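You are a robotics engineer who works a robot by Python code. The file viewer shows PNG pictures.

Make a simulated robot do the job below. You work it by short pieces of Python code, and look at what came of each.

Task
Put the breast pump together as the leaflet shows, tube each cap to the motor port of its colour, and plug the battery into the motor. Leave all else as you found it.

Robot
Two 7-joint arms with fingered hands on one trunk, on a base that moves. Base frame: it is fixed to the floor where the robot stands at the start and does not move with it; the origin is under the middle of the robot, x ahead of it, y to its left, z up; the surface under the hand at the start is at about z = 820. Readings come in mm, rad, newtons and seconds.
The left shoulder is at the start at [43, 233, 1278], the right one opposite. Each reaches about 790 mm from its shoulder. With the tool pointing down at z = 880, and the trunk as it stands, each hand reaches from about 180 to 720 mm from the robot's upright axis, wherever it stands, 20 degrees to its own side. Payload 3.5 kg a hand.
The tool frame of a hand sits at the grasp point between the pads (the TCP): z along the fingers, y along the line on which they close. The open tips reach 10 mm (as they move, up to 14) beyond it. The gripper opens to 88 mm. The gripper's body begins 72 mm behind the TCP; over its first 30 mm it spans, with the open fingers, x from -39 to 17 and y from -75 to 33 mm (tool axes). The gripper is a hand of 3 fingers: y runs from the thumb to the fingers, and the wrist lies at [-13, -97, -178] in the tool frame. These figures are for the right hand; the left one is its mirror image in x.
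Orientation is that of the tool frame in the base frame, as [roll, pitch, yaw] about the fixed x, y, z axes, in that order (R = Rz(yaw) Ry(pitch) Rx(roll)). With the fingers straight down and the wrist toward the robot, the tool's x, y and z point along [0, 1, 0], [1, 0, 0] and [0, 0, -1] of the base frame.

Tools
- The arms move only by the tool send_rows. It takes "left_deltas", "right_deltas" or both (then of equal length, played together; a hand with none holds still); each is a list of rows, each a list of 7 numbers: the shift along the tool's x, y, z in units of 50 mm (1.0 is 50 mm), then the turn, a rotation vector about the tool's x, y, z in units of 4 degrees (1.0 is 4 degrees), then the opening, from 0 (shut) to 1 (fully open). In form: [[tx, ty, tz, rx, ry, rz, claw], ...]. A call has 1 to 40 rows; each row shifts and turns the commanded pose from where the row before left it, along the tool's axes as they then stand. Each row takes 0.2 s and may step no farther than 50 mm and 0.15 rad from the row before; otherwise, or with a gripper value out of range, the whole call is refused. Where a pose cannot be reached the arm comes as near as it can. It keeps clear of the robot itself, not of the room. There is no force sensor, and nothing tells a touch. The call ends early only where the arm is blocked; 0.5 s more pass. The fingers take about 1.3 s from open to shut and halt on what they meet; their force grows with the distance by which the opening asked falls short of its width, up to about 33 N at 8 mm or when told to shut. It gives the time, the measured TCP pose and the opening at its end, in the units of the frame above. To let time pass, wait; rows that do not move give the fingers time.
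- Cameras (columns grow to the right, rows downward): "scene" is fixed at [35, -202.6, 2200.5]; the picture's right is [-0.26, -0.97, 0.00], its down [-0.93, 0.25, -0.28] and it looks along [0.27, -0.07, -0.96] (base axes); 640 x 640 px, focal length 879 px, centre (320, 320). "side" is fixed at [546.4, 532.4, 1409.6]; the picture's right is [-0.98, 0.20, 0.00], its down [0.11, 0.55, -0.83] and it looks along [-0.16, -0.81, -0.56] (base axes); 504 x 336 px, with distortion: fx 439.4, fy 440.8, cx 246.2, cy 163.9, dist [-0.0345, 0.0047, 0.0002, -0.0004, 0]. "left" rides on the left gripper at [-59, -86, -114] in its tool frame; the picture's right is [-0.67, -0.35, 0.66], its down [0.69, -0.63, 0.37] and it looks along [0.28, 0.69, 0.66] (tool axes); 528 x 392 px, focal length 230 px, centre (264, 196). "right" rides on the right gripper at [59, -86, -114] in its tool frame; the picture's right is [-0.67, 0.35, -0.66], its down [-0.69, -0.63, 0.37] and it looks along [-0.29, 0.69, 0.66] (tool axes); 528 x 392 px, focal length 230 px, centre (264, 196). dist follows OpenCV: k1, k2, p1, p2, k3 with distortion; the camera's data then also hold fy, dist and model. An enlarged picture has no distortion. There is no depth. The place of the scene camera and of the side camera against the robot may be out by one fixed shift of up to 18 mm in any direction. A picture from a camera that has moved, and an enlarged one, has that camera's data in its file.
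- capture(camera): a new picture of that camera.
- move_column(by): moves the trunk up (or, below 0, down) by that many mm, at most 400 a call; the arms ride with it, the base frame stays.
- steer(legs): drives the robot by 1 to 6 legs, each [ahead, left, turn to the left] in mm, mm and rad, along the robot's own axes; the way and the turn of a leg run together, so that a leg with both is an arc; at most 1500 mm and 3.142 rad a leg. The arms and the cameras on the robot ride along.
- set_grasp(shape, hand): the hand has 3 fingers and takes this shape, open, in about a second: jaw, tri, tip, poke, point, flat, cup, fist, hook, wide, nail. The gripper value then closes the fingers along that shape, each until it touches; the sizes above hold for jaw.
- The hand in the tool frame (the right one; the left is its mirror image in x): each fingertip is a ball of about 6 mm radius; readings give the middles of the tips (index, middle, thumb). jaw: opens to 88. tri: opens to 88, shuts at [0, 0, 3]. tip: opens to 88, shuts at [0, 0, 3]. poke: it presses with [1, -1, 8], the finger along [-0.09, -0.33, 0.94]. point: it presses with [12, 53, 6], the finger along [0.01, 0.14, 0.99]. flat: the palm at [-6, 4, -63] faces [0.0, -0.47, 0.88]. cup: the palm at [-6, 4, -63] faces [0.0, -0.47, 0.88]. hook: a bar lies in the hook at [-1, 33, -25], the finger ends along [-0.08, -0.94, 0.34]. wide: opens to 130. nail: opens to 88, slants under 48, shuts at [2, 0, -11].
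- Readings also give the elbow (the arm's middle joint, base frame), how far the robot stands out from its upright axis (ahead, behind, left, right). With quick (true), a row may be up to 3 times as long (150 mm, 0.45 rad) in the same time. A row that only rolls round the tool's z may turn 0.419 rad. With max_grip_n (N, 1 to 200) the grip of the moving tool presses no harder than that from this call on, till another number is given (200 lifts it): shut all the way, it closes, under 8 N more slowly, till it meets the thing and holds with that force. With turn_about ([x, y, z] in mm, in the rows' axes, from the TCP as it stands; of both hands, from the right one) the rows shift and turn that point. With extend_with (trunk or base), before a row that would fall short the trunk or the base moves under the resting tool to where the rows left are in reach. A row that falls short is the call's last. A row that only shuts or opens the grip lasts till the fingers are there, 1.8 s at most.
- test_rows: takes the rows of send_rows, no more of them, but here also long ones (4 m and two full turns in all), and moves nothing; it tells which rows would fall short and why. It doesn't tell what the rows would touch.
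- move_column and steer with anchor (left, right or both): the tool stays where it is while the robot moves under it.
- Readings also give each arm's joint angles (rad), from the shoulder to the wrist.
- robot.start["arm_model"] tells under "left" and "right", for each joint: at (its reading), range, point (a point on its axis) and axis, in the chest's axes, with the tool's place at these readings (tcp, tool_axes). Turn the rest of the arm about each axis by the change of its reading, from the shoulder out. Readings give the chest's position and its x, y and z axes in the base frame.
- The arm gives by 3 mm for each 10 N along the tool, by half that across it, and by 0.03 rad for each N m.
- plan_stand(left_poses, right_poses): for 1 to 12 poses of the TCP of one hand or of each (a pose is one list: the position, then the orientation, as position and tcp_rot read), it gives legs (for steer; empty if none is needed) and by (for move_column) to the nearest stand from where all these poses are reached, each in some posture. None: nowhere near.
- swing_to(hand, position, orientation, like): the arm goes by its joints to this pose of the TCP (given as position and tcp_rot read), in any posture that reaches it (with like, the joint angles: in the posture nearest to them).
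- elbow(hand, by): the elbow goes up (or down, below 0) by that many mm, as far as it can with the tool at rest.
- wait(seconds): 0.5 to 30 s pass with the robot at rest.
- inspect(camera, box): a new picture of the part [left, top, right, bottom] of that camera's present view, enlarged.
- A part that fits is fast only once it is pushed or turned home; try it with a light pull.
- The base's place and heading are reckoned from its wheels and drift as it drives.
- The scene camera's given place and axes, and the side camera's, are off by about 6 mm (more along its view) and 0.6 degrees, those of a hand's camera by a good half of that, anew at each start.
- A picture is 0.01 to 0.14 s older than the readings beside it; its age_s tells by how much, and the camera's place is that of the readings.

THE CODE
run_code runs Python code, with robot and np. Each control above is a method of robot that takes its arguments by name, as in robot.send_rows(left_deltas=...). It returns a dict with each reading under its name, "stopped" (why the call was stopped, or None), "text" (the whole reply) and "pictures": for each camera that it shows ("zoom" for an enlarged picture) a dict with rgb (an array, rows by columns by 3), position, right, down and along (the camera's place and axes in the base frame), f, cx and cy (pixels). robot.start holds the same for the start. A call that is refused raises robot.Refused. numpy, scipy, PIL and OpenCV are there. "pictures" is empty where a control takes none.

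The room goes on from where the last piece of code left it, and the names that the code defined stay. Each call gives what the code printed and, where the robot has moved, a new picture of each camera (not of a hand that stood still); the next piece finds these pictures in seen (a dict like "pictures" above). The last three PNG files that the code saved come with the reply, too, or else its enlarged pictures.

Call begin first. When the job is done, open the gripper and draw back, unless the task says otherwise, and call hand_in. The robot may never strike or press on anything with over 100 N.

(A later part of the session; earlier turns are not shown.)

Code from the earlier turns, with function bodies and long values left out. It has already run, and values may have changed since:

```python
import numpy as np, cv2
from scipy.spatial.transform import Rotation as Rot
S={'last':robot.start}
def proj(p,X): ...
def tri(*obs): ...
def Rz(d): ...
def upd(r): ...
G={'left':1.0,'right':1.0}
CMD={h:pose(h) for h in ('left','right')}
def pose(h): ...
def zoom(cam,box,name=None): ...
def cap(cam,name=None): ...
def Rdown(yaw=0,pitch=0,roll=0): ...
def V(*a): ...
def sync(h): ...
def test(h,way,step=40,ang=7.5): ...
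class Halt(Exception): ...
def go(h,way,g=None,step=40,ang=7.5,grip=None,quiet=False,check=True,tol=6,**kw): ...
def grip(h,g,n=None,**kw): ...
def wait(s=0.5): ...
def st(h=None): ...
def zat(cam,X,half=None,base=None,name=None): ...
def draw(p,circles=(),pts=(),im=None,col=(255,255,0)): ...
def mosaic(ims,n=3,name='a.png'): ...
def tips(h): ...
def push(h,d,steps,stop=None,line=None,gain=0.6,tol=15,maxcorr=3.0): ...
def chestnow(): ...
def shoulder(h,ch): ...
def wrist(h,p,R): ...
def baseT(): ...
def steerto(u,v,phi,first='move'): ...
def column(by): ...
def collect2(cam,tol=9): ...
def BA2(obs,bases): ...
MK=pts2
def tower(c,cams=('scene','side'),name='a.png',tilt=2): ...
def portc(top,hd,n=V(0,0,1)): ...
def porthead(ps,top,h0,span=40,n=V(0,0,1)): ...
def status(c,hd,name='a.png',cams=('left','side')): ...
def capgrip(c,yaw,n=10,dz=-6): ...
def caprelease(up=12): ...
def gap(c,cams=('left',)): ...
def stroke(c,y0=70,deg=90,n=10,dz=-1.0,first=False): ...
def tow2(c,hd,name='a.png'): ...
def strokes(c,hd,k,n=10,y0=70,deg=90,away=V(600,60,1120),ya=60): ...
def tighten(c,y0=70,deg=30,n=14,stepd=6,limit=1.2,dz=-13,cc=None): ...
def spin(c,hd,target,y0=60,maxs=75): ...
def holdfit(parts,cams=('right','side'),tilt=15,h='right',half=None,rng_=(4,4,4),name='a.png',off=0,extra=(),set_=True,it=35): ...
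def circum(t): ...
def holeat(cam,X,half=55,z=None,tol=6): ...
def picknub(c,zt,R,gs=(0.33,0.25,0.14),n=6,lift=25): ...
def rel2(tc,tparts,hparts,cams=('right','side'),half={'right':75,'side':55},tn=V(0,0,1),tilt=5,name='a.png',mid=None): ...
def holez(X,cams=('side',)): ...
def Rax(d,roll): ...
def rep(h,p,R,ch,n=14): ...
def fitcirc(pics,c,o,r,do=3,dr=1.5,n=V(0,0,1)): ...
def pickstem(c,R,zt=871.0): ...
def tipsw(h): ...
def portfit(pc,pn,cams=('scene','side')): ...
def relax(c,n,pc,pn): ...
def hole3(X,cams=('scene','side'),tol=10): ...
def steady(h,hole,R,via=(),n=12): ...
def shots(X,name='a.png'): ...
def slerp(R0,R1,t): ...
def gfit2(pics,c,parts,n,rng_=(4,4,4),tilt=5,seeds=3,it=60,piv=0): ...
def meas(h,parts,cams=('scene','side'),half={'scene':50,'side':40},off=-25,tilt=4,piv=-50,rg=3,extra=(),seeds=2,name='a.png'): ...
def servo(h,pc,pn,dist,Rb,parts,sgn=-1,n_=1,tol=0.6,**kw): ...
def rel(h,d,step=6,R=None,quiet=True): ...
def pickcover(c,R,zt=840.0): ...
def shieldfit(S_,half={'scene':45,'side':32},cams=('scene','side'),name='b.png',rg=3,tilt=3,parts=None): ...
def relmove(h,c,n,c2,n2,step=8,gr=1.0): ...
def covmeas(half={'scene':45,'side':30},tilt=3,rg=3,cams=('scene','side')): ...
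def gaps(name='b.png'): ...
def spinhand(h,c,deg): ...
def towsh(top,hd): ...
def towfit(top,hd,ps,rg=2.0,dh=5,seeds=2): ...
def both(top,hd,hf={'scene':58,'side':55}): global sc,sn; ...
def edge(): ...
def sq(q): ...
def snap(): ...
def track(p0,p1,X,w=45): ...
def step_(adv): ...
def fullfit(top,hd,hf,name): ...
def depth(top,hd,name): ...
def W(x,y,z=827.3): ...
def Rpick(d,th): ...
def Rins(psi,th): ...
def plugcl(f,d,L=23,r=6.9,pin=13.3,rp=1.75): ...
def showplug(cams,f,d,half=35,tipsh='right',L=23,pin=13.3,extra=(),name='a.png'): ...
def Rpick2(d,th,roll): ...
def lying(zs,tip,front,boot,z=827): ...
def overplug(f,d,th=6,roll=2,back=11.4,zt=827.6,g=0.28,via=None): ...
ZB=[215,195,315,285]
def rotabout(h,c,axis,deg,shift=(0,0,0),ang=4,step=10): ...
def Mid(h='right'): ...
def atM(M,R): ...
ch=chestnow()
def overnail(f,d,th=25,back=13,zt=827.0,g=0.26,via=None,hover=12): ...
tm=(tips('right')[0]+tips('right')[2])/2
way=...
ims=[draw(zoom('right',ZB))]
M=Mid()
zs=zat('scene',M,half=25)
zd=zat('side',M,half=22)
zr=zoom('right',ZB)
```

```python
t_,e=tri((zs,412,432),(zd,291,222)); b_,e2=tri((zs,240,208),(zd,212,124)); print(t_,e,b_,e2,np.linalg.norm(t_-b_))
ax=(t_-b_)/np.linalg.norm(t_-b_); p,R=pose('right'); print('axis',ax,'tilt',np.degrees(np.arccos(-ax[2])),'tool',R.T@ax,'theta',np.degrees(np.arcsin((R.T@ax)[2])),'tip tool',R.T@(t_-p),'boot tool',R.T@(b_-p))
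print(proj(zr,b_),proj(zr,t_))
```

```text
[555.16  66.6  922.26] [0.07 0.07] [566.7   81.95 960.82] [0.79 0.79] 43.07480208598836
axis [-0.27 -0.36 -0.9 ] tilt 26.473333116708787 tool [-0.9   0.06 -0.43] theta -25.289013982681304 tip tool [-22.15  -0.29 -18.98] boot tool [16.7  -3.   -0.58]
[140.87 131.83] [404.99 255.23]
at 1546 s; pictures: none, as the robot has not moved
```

```python
print(G, CMD['left'][0], CMD['right'][0])
def go2(wl,wr,step=15,ang=4,check=True):
    rows={'left':[],'right':[]}; cur={h:CMD[h] for h in rows}
    for a,b in zip(wl,wr):
        tg={'left':a or cur['left'],'right':b or cur['right']}
        tg={h:(np.array(tg[h][0],float),cur[h][1] if tg[h][1] is None else tg[h][1]) for h in tg}
        n=1
        for h in rows:
            n=max(n,int(np.ceil(np.linalg.norm(tg[h][0]-cur[h][0])/step)),int(np.ceil(np.degrees(Rot.from_matrix(cur[h][1].T@tg[h][1]).magnitude())/ang)))
        for h in rows:
            p0,R0=cur[h]; p,R=p0,R0
            for i in range(1,n+1):
                q=p0+(tg[h][0]-p0)*i/n; Q=slerp(R0,tg[h][1],i/n)
                rows[h].append(list(R.T@(q-p)/50)+list(np.degrees(Rot.from_matrix(R.T@Q).as_rotvec())/4)+[G[h]]); p,R=q,Q
            cur[h]=tg[h]
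    N=len(rows['left'])
    if check and N<=40:
        t=robot.test_rows(left_deltas=rows['left'],right_deltas=rows['right'])['text']
        if 'every row is in reach' not in t: raise Halt(t[:600])
    for i in range(0,N,40):
        r=robot.send_rows(left_deltas=rows['left'][i:i+40],right_deltas=rows['right'][i:i+40]); upd(r)
        if r.get('stopped'):
            sync('left'); sync('right'); raise Halt(str(r['stopped']))
    for h in rows:
        CMD[h]=cur[h]; e=pose(h)[0]-cur[h][0]
        if np.linalg.norm(e)>6: print('WARN',h,e)
    return r
way=[atM(V(520,45,950),Rins(60,25)),atM(V(470,-5,940),Rins(85,50))]
print(test('right',way))
go('right',way,step=12,ang=3,quiet=True); wait(1); st('right')
zs=zat('scene',V(490,110,870),half=110); zd=zat('side',V(490,110,880),half=90)
mosaic([draw(zs),draw(zd),draw(zoom('right',ZB))],3,'a.png')
```

```text
{'left': 0.42, 'right': 0.0} [329.44 560.58 998.5 ] [569.22  81.04 941.56]
every row is in reach
right [473.5   -2.54 930.5 ] x [0.07 0.76 0.65] y [ 1.   -0.08 -0.01] z [ 0.05  0.65 -0.76] w 6.1 J [ 0.57  1.4  -1.12  1.97  0.42 -0.29  2.  ] el [ 190. -287. 1206.]
at 1552 s; pictures: scene, right, side, a.png
```

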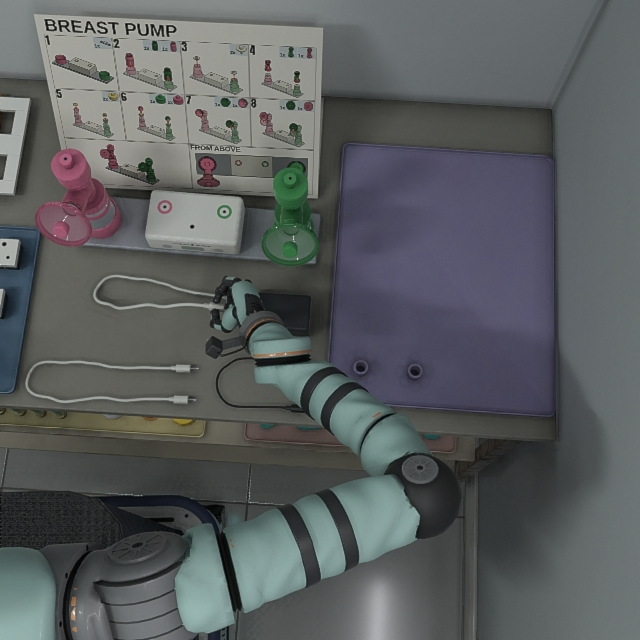

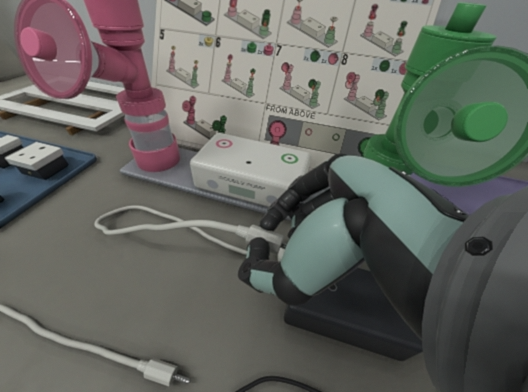

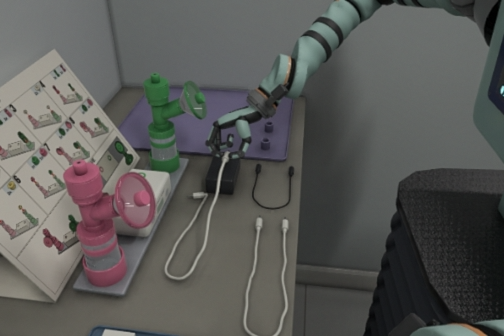

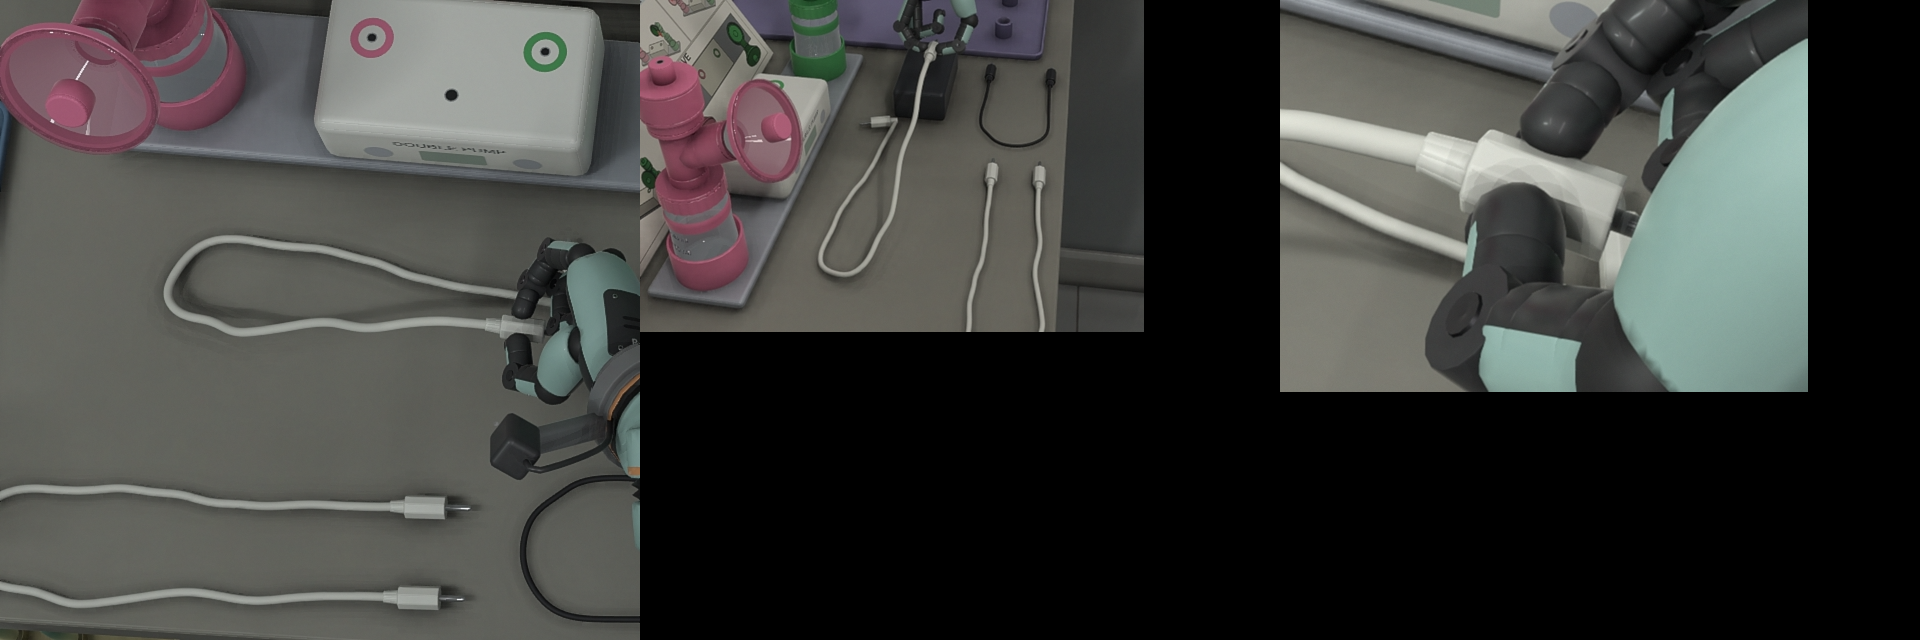

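```python
def curve3(pa,A,pb,B):
    B=np.array(B,float); Bs=np.concatenate([np.linspace(B[i],B[i+1],25) for i in range(len(B)-1)]); out=[]
    for a in A:
        r=[tri((pa,*a),(pb,*b)) for b in Bs]; k=int(np.argmin([x[1].sum() for x in r])); out.append(r[k][0]); print(a,r[k][0].round(0),r[k][1].round(1),k)
    return np.array(out)
pr=cap('right')
C=curve3(zs,[(485,325),(440,321),(400,324),(365,328),(325,324),(280,328),(245,333),(200,320),(168,295)],pr,[(240,231),(215,225),(200,223),(185,224),(170,227),(140,231),(110,233),(100,228),(97,220)])
print(holeat('scene',MK['bj']))
```

```text
(485, 325) [474.  11. 933.] [0.1 0.1] 1
(440, 321) [476.  35. 928.] [0.1 0.1] 37
(400, 324) [476.  58. 919.] [0. 0.] 80
(365, 328) [476.  78. 905.] [0. 0.] 106
(325, 324) [483. 104. 883.] [0.2 0.2] 118
(280, 328) [485. 132. 867.] [0.1 0.1] 134
(245, 333) [472. 143. 894.] [0. 0.] 199
(200, 320) [498. 187. 825.] [0. 0.] 153
(168, 295) [527. 222. 774.] [0.1 0.1] 143
(None, {'position': array([  94.97, -187.02, 2186.06]), 'right': array([ 0.07, -1.  ,  0.  ]), 'down': array([-0.96, -0.06, -0.28]), 'along': array([ 0.28,  0.02, -0.96]), 'f': 5115.3, 'cx': 651.6, 'cy': 378.2, 'age_s': 0.095, 'rgb': array([[[ 93,  96, 102],
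        [ 92,  96, 101],
        [ 90,  94,  98],
        ...,
        [ 43,  44,  43],
        [ 43,  44,  43],
        [ 43,  45,  43]],

       [[ 85,  88,  93],
        [ 86,  91,  94],
        [ 88,  93,  96],
        ...,
        [ 42,  44,  42],
        [ 44,  44,  43],
        [ 44,  45,  43]],

       [[ 80,  84,  88],
        [ 81,  86,  89],
        [ 81,  85,  88],
        ...,
        [ 46,  47,  45],
        [ 44,  45,  43],
        [ 46,  46,  44]],

       ...,

       [[ 94,  95,  90],
        [ 94,  95,  90],
        [ 93,  94,  89],
        ...,
        [103, 128, 124],
        [103, 129, 124],
        [101, 127, 123]],

       [[ 94,  95,  90],
        [ 95,  96,  90],
        [ 94,  94,  88],
        ...,
        [104, 129, 125],
        [104, 129, 125],
        [104, 131, 127]],

       [[ 92,  93,  88],
        [ 94,  95,  89],
        [ 94,  95,  89],
        ...,
        [106, 131, 127],
        [106, 131, 128],
        [103, 131, 127]]], shape=(640, 640, 3), dtype=uint8), 'raw': {'position': array([  35. , -202.6, 2200.5]), 'right': array([-0.26, -0.97,  0.  ]), 'down': array([-0.93,  0.25, -0.28]), 'along': array([ 0.27, -0.07, -0.96]), 'f': 5115.3, 'cx': 651.6, 'cy': 378.2, 'age_s': 0.095, 'rgb': array([[[ 93,  96, 102],
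        [ 92,  96, 101],
        [ 90,  94,  98],
        ...,
        [ 43,  44,  43],
        [ 43,  44,  43],
        [ 43,  45,  43]],

       [[ 85,  88,  93],
        [ 86,  91,  94],
        [ 88,  93,  96],
        ...,
        [ 42,  44,  42],
        [ 44,  44,  43],
        [ 44,  45,  43]],

       [[ 80,  84,  88],
        [ 81,  86,  89],
        [ 81,  85,  88],
        ...,
        [ 46,  47,  45],
        [ 44,  45,  43],
        [ 46,  46,  44]],

       ...,

       [[ 94,  95,  90],
        [ 94,  95,  90],
        [ 93,  94,  89],
        ...,
        [103, 128, 124],
        [103, 129, 124],
        [101, 127, 123]],

       [[ 94,  95,  90],
        [ 95,  96,  90],
        [ 94,  94,  88],
        ...,
        [104, 129, 125],
        [104, 129, 125],
        [104, 131, 127]],

       [[ 92,  93,  88],
        [ 94,  95,  89],
        [ 94,  95,  89],
        ...,
        [106, 131, 127],
        [106, 131, 128],
        [103, 131, 127]]], shape=(640, 640, 3), dtype=uint8)}, 'cam': 'scene'}, None)
at 1552 s; pictures: 3713_zoom.png
```

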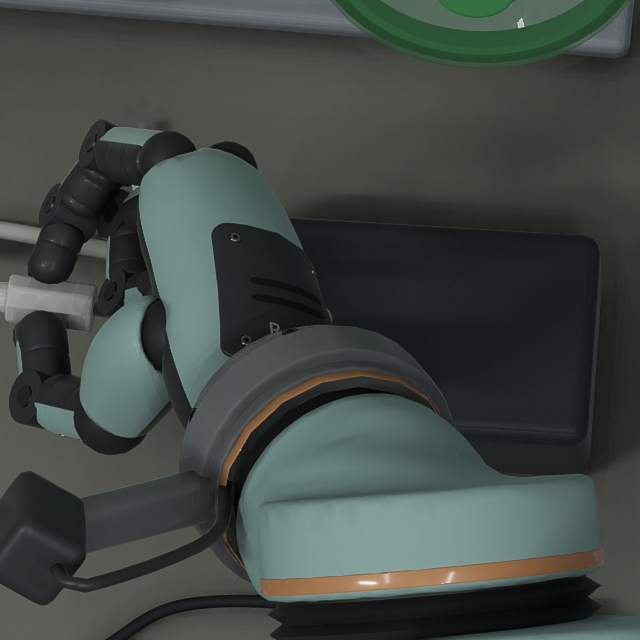

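```python
RL=Rpick(V(0,-1,0),35); tb=V(480,95,892); pL=tb+RL[:,2]*18
way=[(V(380,350,1040),slerp(Rdown(10),RL,0.5)),(pL-RL[:,2]*130,RL),(pL-RL[:,2]*50,RL)]
print(test('left',way+[(pL,RL)]))
go('left',way,g=0.45); st('left')
zl=zat('left',tb,half=90); mosaic([draw(zl,pts=[tb,pL]+tipsw('left')),draw(zat('scene',tb,half=60),pts=[tb,pL]+tipsw('left'))],2,'a.png')
```

```text
every row is in reach
left [483.04 116.68 920.7 ] err [3.04 3.33 2.49] rot [ 0.22 -0.22  0.06] w 39.2 elb [ 234.  474. 1037.]
left [483.04 116.68 920.7 ] x [ 0.    0.82 -0.57] y [1. 0. 0.] z [ 0.   -0.57 -0.82] w 39.2 J [ 0.76  0.15 -0.96  1.5   0.57 -1.12  1.7 ] el [ 234.  474. 1037.]
at 1556 s; pictures: scene, left, side, a.png
```

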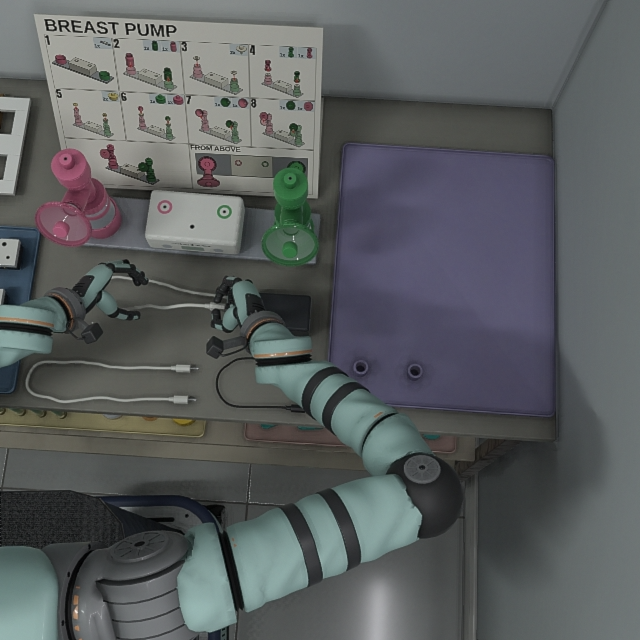

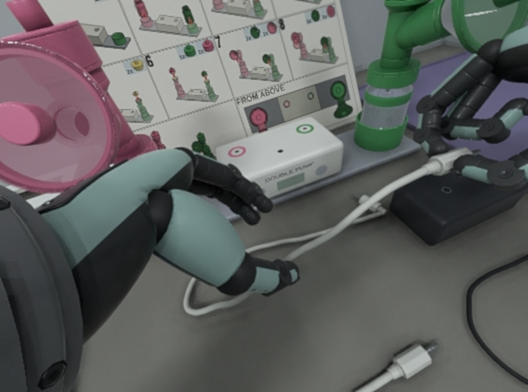

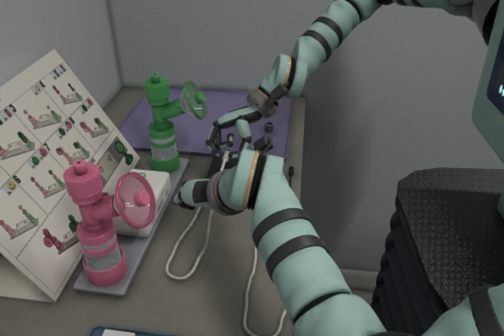

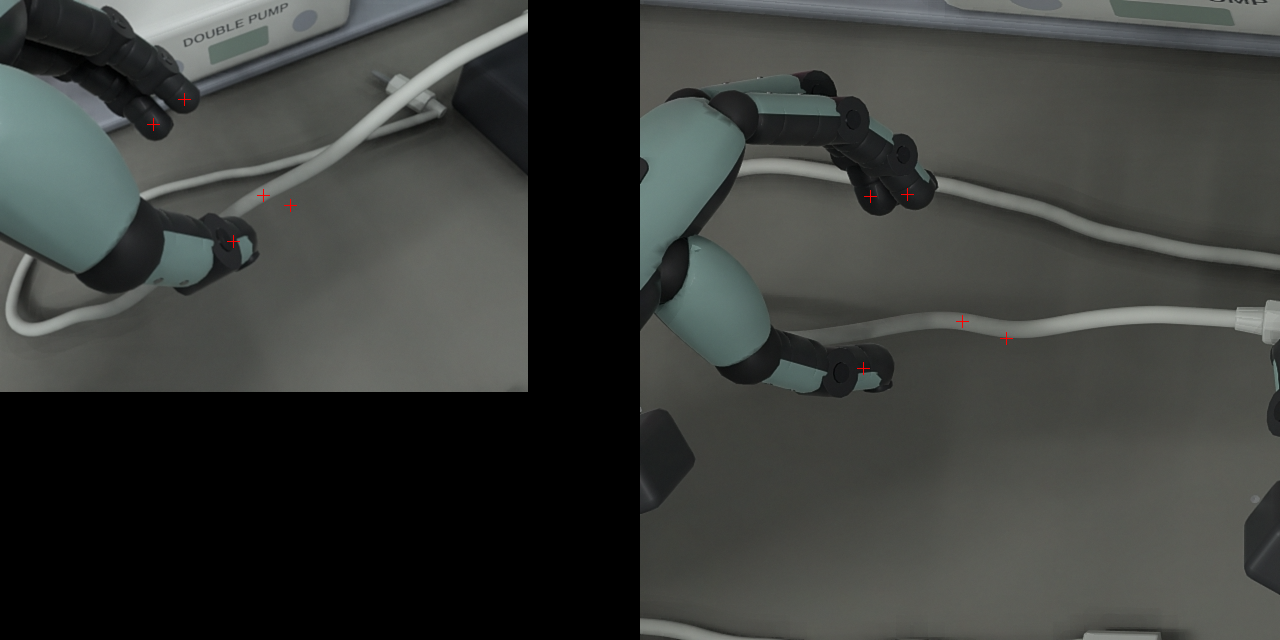

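```python
go('left',(pL+V(-2,-2,-3),RL),step=15); grip('left',0.0,5); wait(0.5); st('left'); print(tips('left'))
zl=zat('left',tb,half=70); mosaic([draw(zl,pts=tipsw('left')),draw(zat('scene',tb,half=50),pts=tipsw('left'))],2,'a.png')
```

```text
left [481.36  84.76 875.1 ] err [3.36 2.09 0.84] rot [ 0.22 -0.22  0.06] w 39.2 elb [ 227.  439. 1034.]
left [481.36  84.76 875.3 ] err [3.36 2.09 1.04] rot [ 0.22 -0.22  0.06] w 0.1 elb [ 227.  439. 1034.]
left [481.36  84.76 875.3 ] x [ 0.    0.82 -0.57] y [1. 0. 0.] z [ 0.   -0.57 -0.82] w 0.1 J [ 0.74  0.04 -1.01  1.29  0.44 -0.96  1.69] el [ 227.  439. 1034.]
[[-7.6  1.1  3.2]
 [ 8.3  0.5  3.2]
 [ 0.3 -5.2  2.4]]
at 1559 s; pictures: scene, left, side, a.png
```

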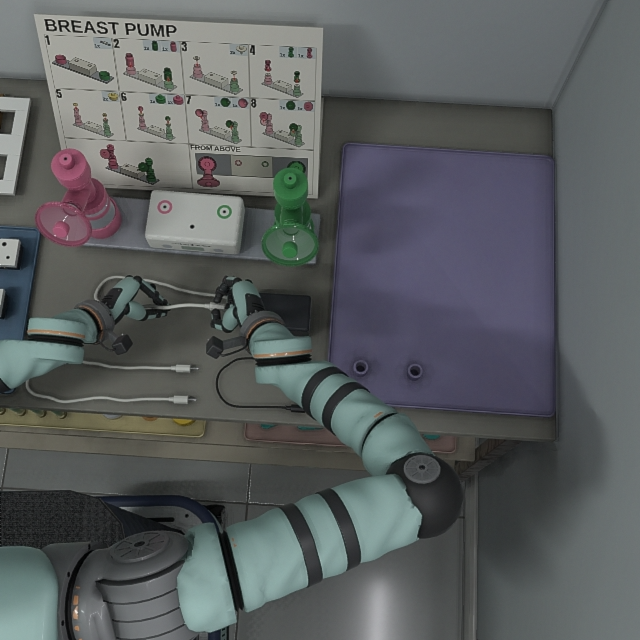

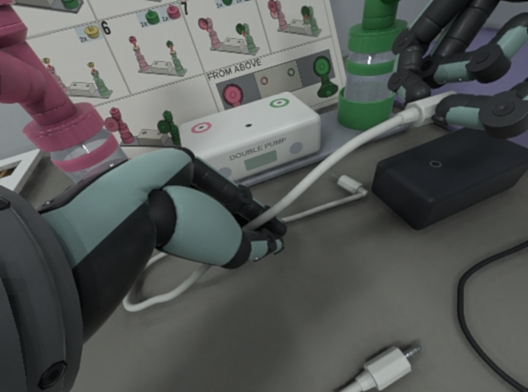

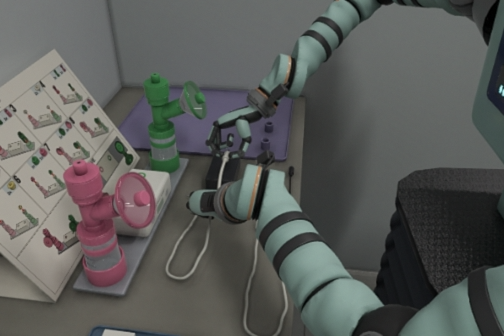

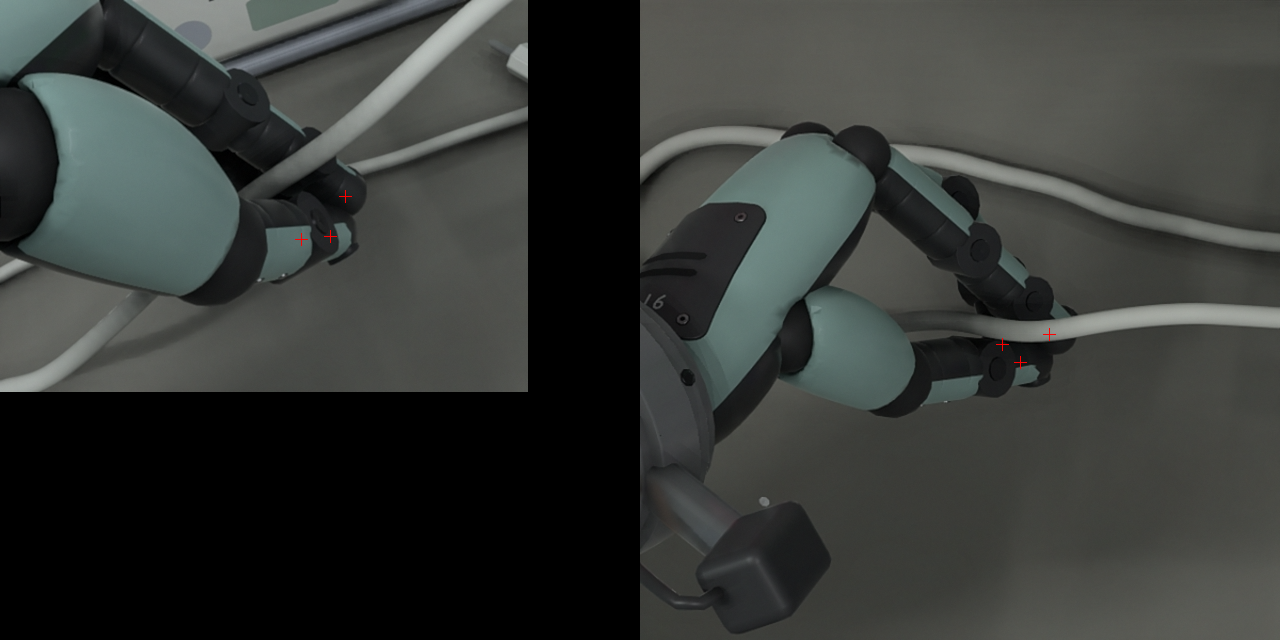

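```python
grip('right',0.0,7)
ims=[]
for wl,wr in [((V(478,110,950),Rpick(V(0,-1,0),25)),None),((V(475,95,1020),Rpick(V(0,-1,0),10)),None),((V(470,45,1075),Rdown(0)),atM(V(470,-5,935),Rins(75,35)))]:
    go2([wl],[wr],step=8,ang=2); print(S['last']['right_width'],tips('right').ravel()); ims.append(draw(zoom('right',ZB)))
    if S['last']['right_width']<3: break
mosaic(ims,3,'b.png'); st()
```

```text
right [473.04  -3.34 930.2 ] err [ 0.41 -2.61  0.6 ] rot [0.49 0.47 0.36] w 6.2 elb [ 188. -291. 1208.]
3.8 [  3.3   5.3 -10.9  -6.5  -3.3 -45.1   2.8  -9.  -14. ]
0.2 [  5.4   1.6  -9.9  -6.9  -1.7 -49.4   1.7  -6.6 -11.3]
left [ 476.66   97.95 1022.3 ] x [ 0.    0.98 -0.18] y [ 1. -0.  0.] z [ 0.   -0.18 -0.98] w 0.1 J [ 1.09 -0.02 -0.92  1.49  0.94 -1.93  1.9 ] el [ 287.  405. 1111.]
right [472.98  -3.46 930.2 ] x [0.07 0.76 0.65] y [ 1.   -0.08 -0.01] z [ 0.05  0.65 -0.76] w 0.2 J [ 0.56  1.4  -1.11  1.98  0.42 -0.3   2.  ] el [ 188. -291. 1208.]
at 1569 s; pictures: scene, right, left, side, b.png
```

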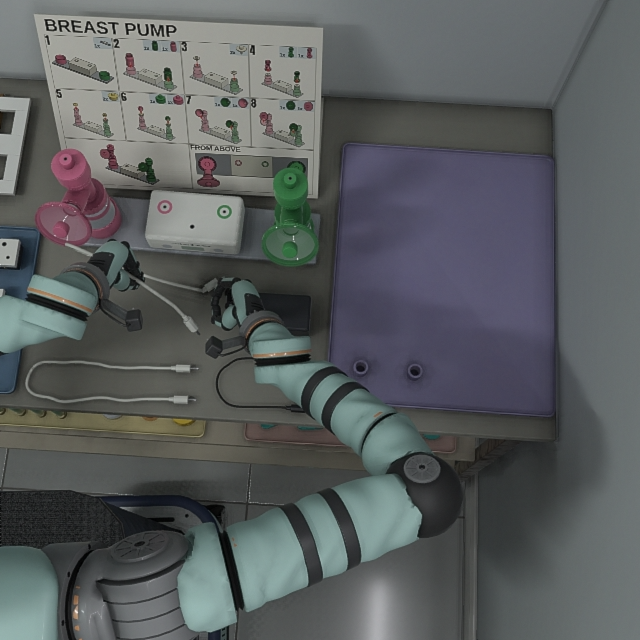

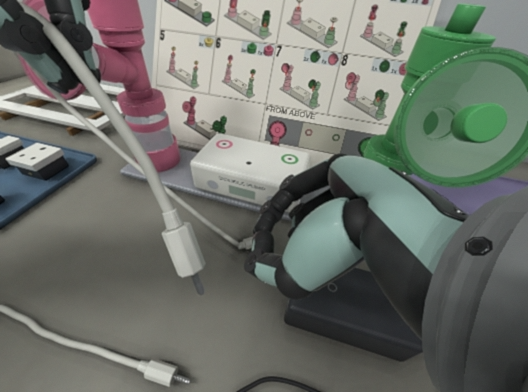

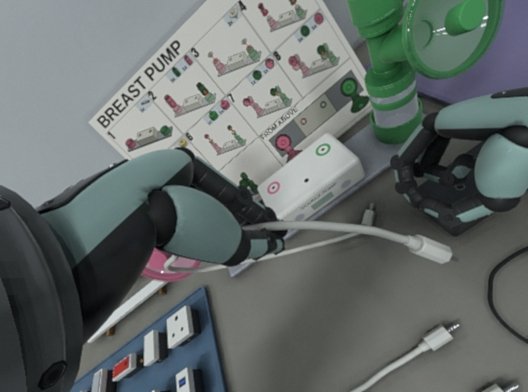

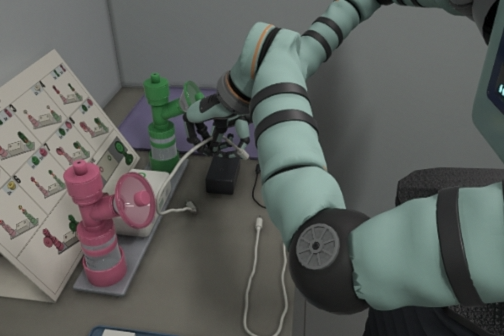

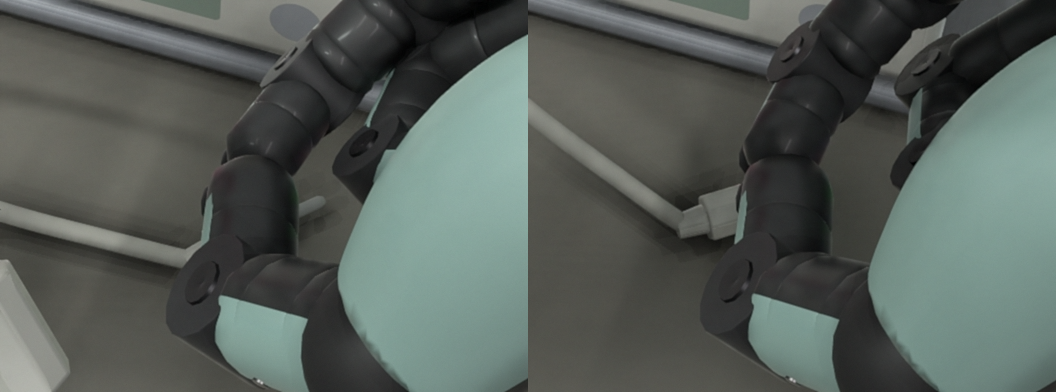

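```python
grip('right',0.3,5); wait(2)
zs=zat('scene',V(500,110,950),half=90); zd=zat('side',V(520,110,950),half=70); zl=zoom('left',[330,170,490,290]); zr=zoom('right',[110,170,270,310])
mosaic([draw(zs),draw(zd),draw(zl),draw(zr)],2,'a.png')
```

```text
right [473.14  -3.3  930.2 ] err [ 0.51 -2.57  0.6 ] rot [0.49 0.47 0.36] w 25.9 elb [ 188. -291. 1208.]
at 1573 s; pictures: scene, right, side, a.png
```

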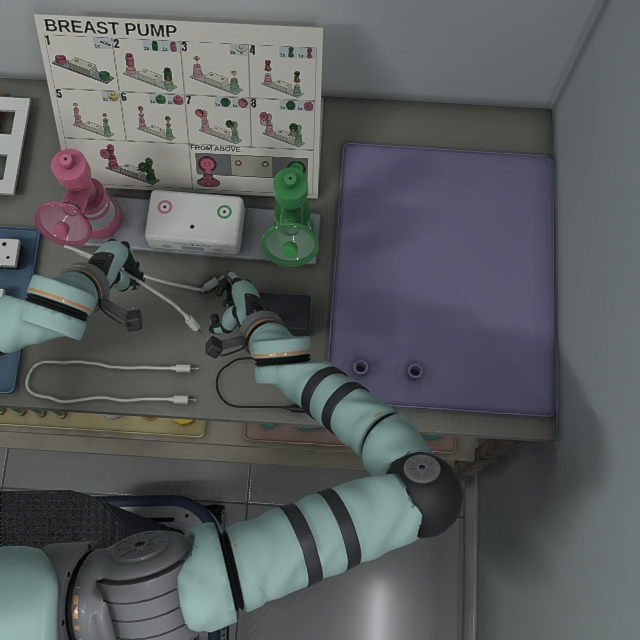

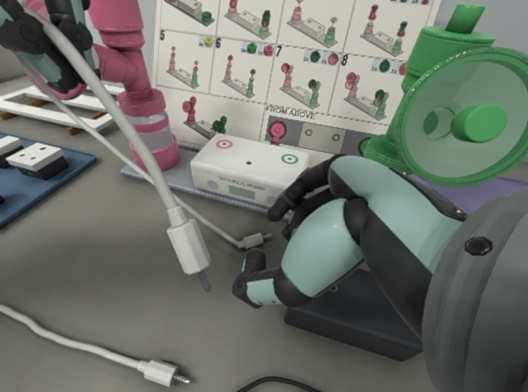

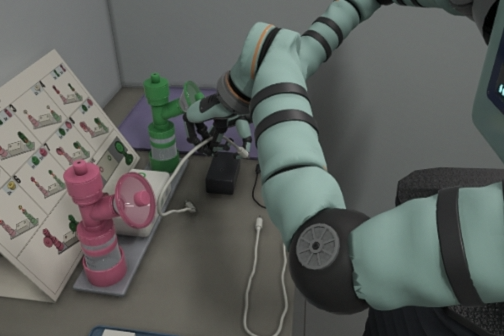

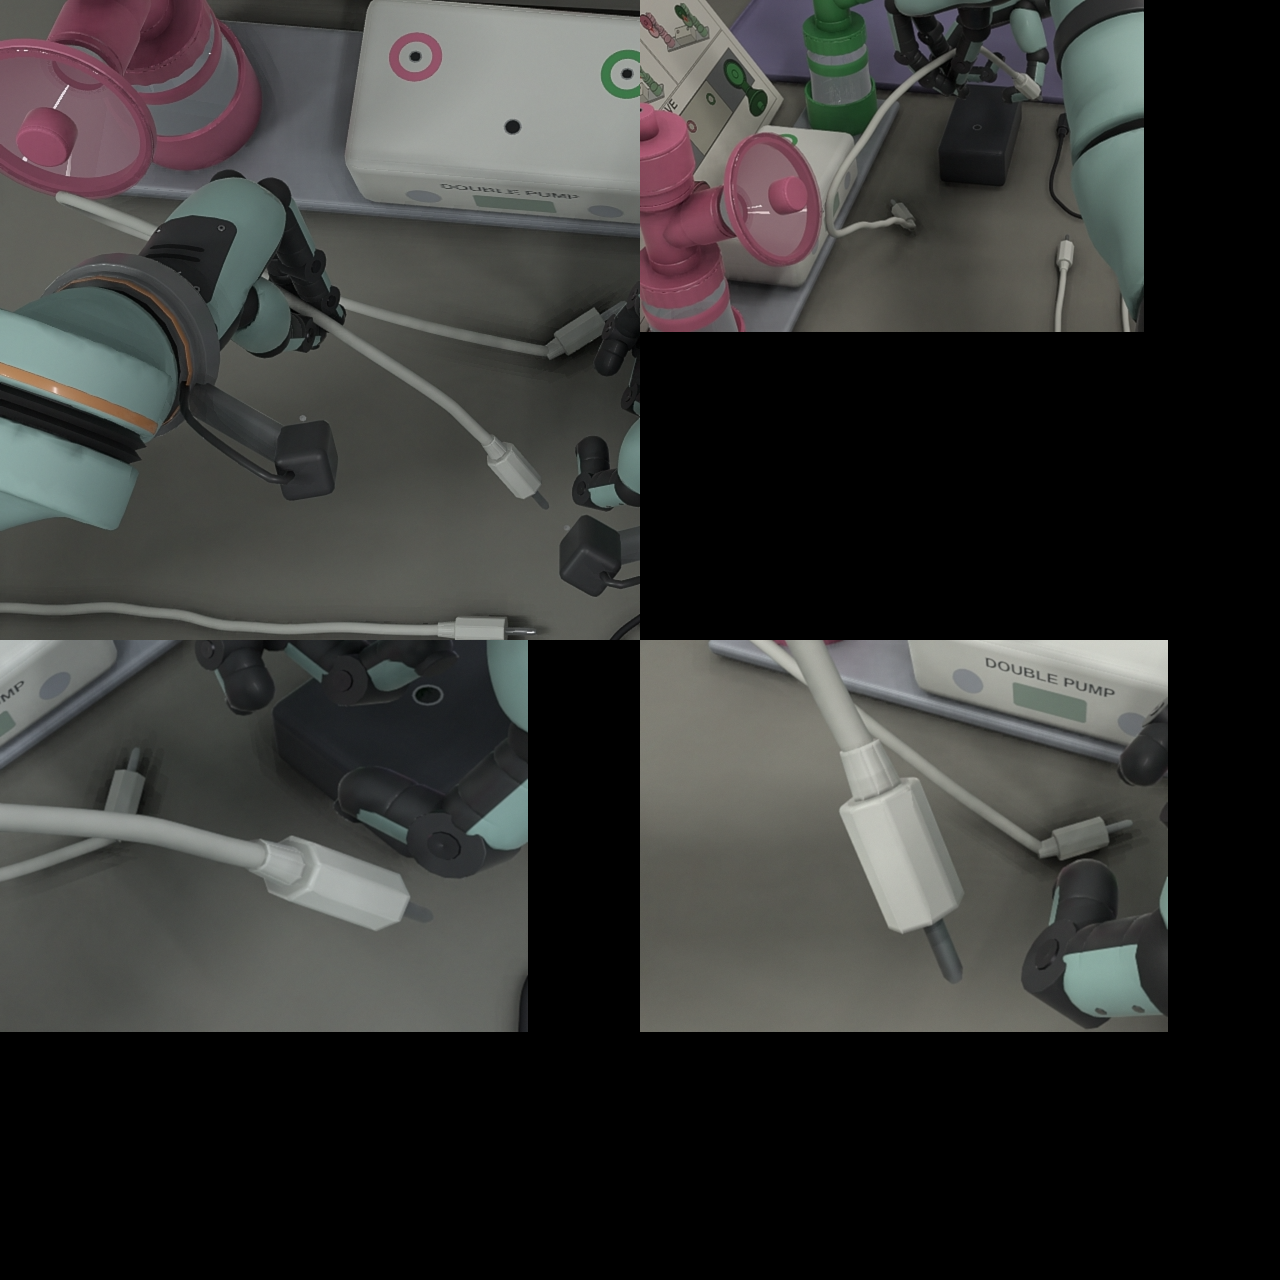

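```python
go('right',(V(460,-150,990),Rins(85,70)),quiet=True)
way=[(V(450,100,990),Rz(15)@Rpick(V(0,-1,0),10)),(V(460,118,920),Rz(25)@Rpick(V(0,-1,0),10)),(V(468,125,870),Rz(25)@Rpick(V(0,-1,0),10))]
print(test('left',way))
go('left',way,step=6,ang=2); wait(2); st('left')
zs=zat('scene',V(490,130,850),half=100); zd=zat('side',V(490,130,850),half=80)
mosaic([draw(zs),draw(zd)],2,'a.png')
```

```text
every row is in reach
left [472.11 126.8  872.6 ] err [4.11 1.8  2.6 ] rot [-0.25 -0.08  0.06] w 0.1 elb [ 286.  397. 1110.]
left [472.14 126.7  872.8 ] x [-0.42  0.89 -0.18] y [ 0.91  0.42 -0.  ] z [ 0.07 -0.16 -0.98] w 0.1 J [ 1.12 -0.02 -1.39  1.22  0.91 -1.74  2.52] el [ 286.  397. 1110.]
at 1583 s; pictures: scene, right, left, side, a.png
```

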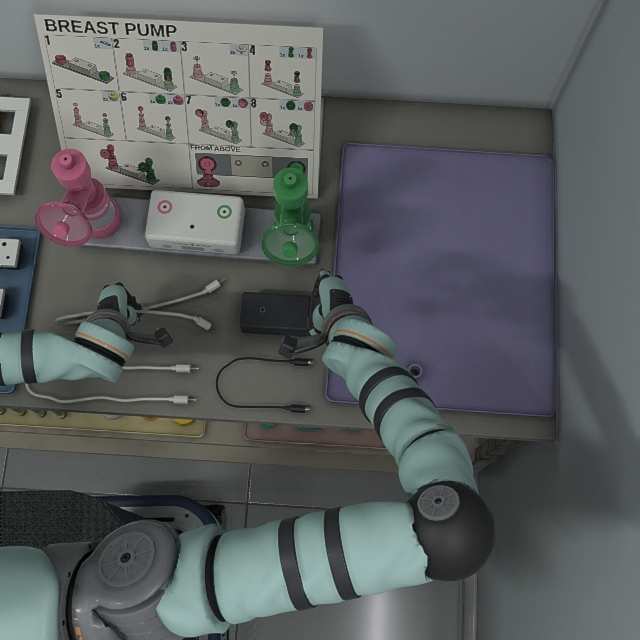

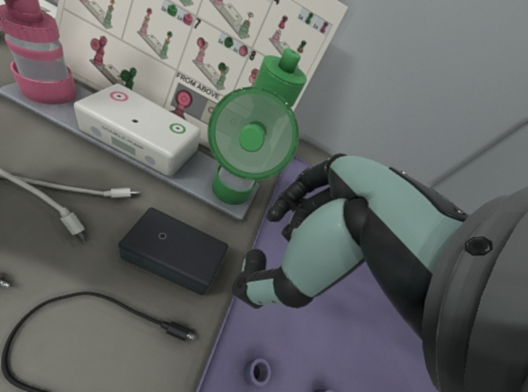

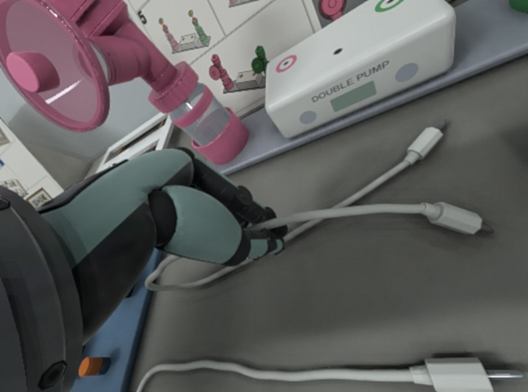

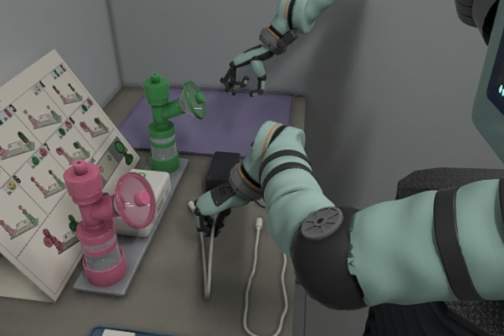

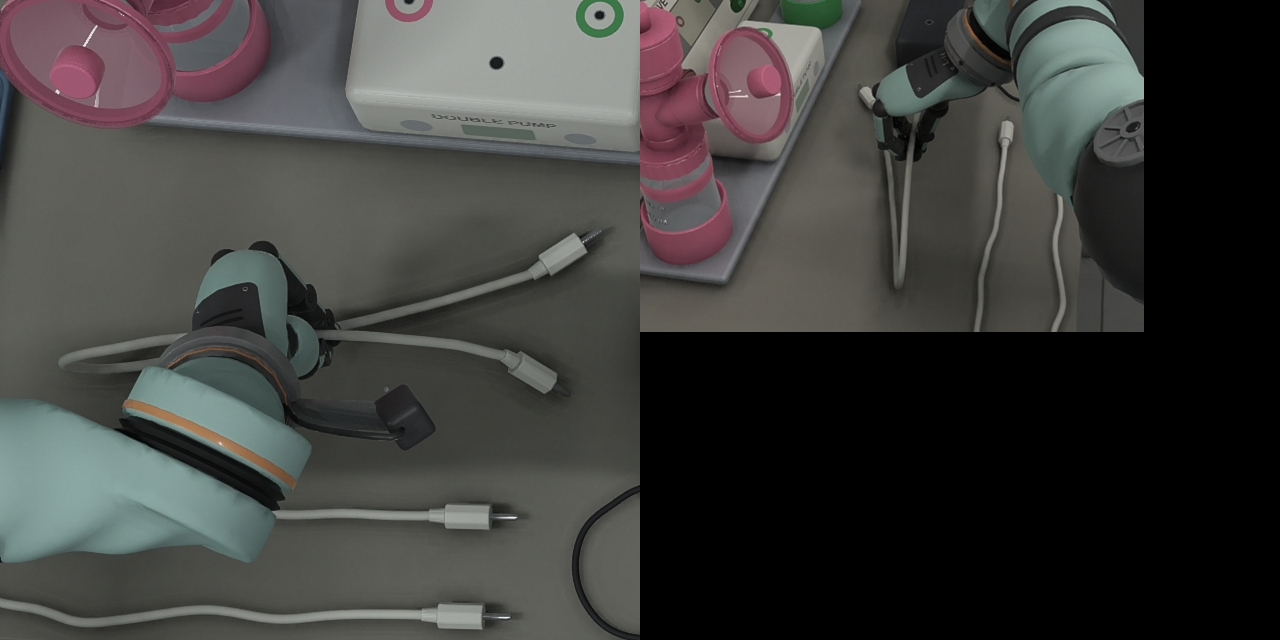

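```python
RL2=CMD['left'][1]
go('left',(V(440,125,846),RL2),step=5,quiet=True); wait(1); grip('left',0.3,5); wait(1.5)
go('left',[(V(440,135,930),RL2),(V(400,330,1030),Rdown(10)),(V(330,560,1000),Rdown(10))],quiet=True); wait(2)
zs=zat('scene',V(490,130,850),half=100); z2=zat('scene',V(470,20,827),half=30)
mosaic([draw(zs),draw(z2)],2,'a.png')
```

```text
left [442.04 127.76 848.6 ] err [2.04 2.76 2.6 ] rot [-0.25 -0.08  0.06] w 27.4 elb [ 279.  399. 1102.]
at 1595 s; pictures: scene, left, side, a.png
```

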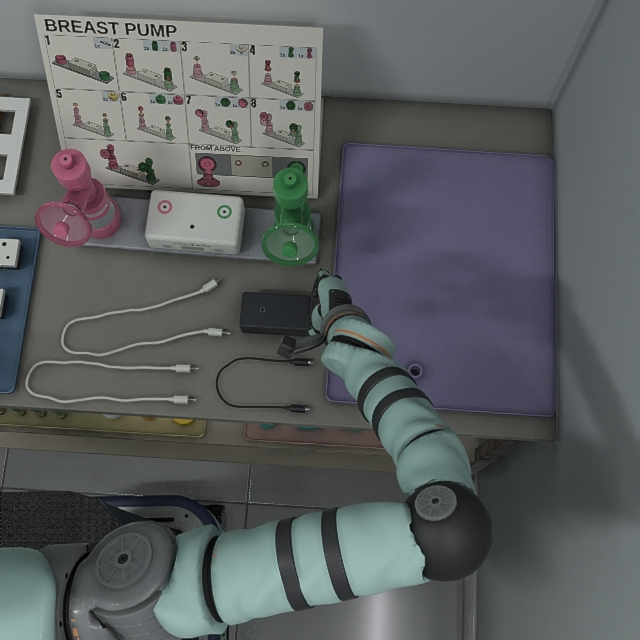

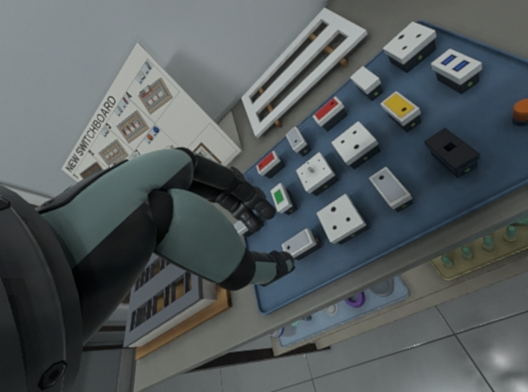

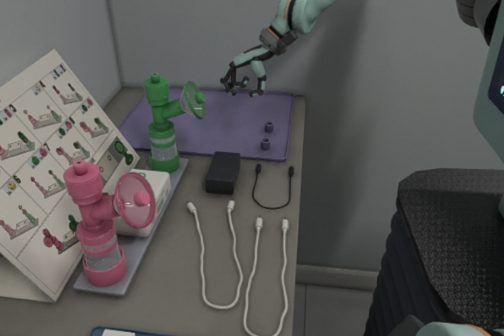

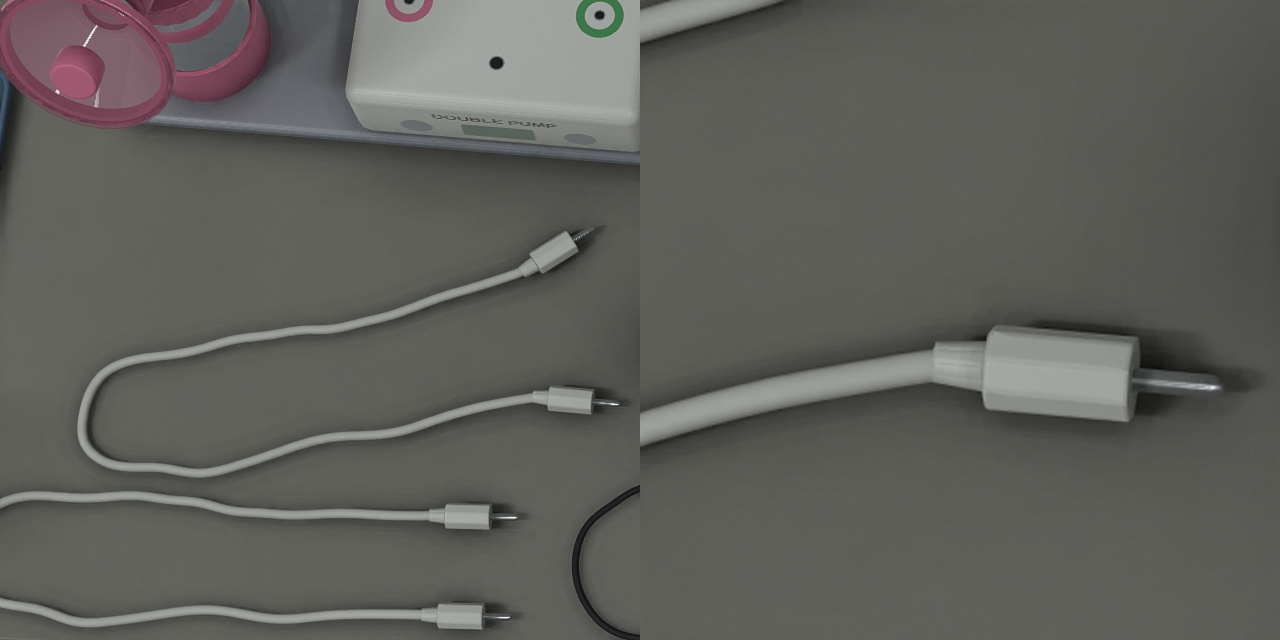

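```python
f,d=lying(z2,(1224-640,385),(1133-640,379),(934-640,363))
for psi in (45,55,65,80): print(psi,rep('right',*atM(V(650,99,897),Rins(psi,20)),ch))
def nailpick(f,d,th=20,back=13,via=None,g=0.26,force=18,zt=827.0,close=True):
    pg,Rp=overnail(f,d,th=th,back=back,via=via,g=g,zt=zt)
    rel('right',V(0,0,-7))
    push('right',V(0,0,-1),[3,1.5,1.2,1.2,1.2,1.0],stop=2.2)
    lag=pose('right')[0][2]-CMD['right'][0][2]; rel('right',V(0,0,max(0,lag-1.3)))
    print('tips',[t.round(1) for t in tipsw('right')],'M err',(pose('right')[0]-pg).round(1))
    ims=[draw(zoom('right',ZB))]
    if close:
        grip('right',0.0,5); wait(0.5); ims.append(draw(zoom('right',ZB)))
        rel('right',V(0,0,9),step=9); print(S['last']['right_width'],tips('right').ravel())
        for n in (12,force):
            grip('right',0.0,n); wait(1.0); print(n,S['last']['right_width'],tips('right').ravel())
            if S['last']['right_width']<3: break
        ims.append(draw(zoom('right',ZB)))
    mosaic(ims,3,'b.png')
Rp=Rpick(d,20); nailpick(f,d,th=20,back=12.5,via=[(V(465,-20,930),Rp)])
```

```text
f [462.99  -6.32 827.  ] d [-0.01 -1.    0.  ] len 43.87102360475588 pin 13.744804266406128
45 m0.73 el[ 340 -100 1140]
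55 m0.66 el[ 210  -60 1000]
65 m0.90 el[ 250 -110 1040]
80 m0.79 el[ 320 -110 1130]
fine right [463.68  -0.3  828.9 ] err [-0.38 -0.83 -0.45] rot [-0.29 -0.51 -0.03] elb [ 317. -171. 1178.]
meas [462.21  -0.93 817.6 ] lag -1.3 side [-1.47 -0.63  0.  ] rot [ 0.    0.11 -0.04] w 22.4 tipz [-10.1 -39.3 -11. ]
meas [462.4   0.3 818.7] lag 1.3 side [-1.28  0.61  0.  ] rot [0. 0. 0.] w 22.4 tipz [-10.1 -39.3 -11. ]
meas [462.31   0.27 818.5 ] lag 2.3 side [-1.37  0.57  0.  ] rot [0. 0. 0.] w 22.9 tipz [-10.1 -39.3 -11. ]
tips [array([482. ,   5.7, 824.9]), array([461. ,   7.7, 855.7]), array([447.3,   5.6, 827.2])] M err [ 0.6 -0.  -0.8]
right [464.89   0.77 816.7 ] err [ 1.21  1.07 -0.5 ] rot [0. 0. 0.] w 12.7 elb [ 314. -169. 1168.]
8.9 [  2.8   9.4  -9.8  -7.7  -3.4 -45.3   1.4 -13.8 -12.7]
right [462.83  -1.78 826.3 ] err [-0.86 -1.47  0.1 ] rot [ 0.06 -0.   -0.11] w 8.9 elb [ 317. -170. 1176.]
12 8.4 [  3.5   7.8 -11.1  -7.4  -3.1 -47.4   1.4 -13.8 -12.7]
right [462.83  -1.78 826.3 ] err [-0.86 -1.47  0.1 ] rot [ 0.06 -0.   -0.11] w 8.3 elb [ 317. -170. 1176.]
18 6.9 [  2.7   7.8 -10.1  -7.2  -2.3 -48.4   3.2 -12.  -12.3]
at 1607 s; pictures: scene, right, side, b.png
```

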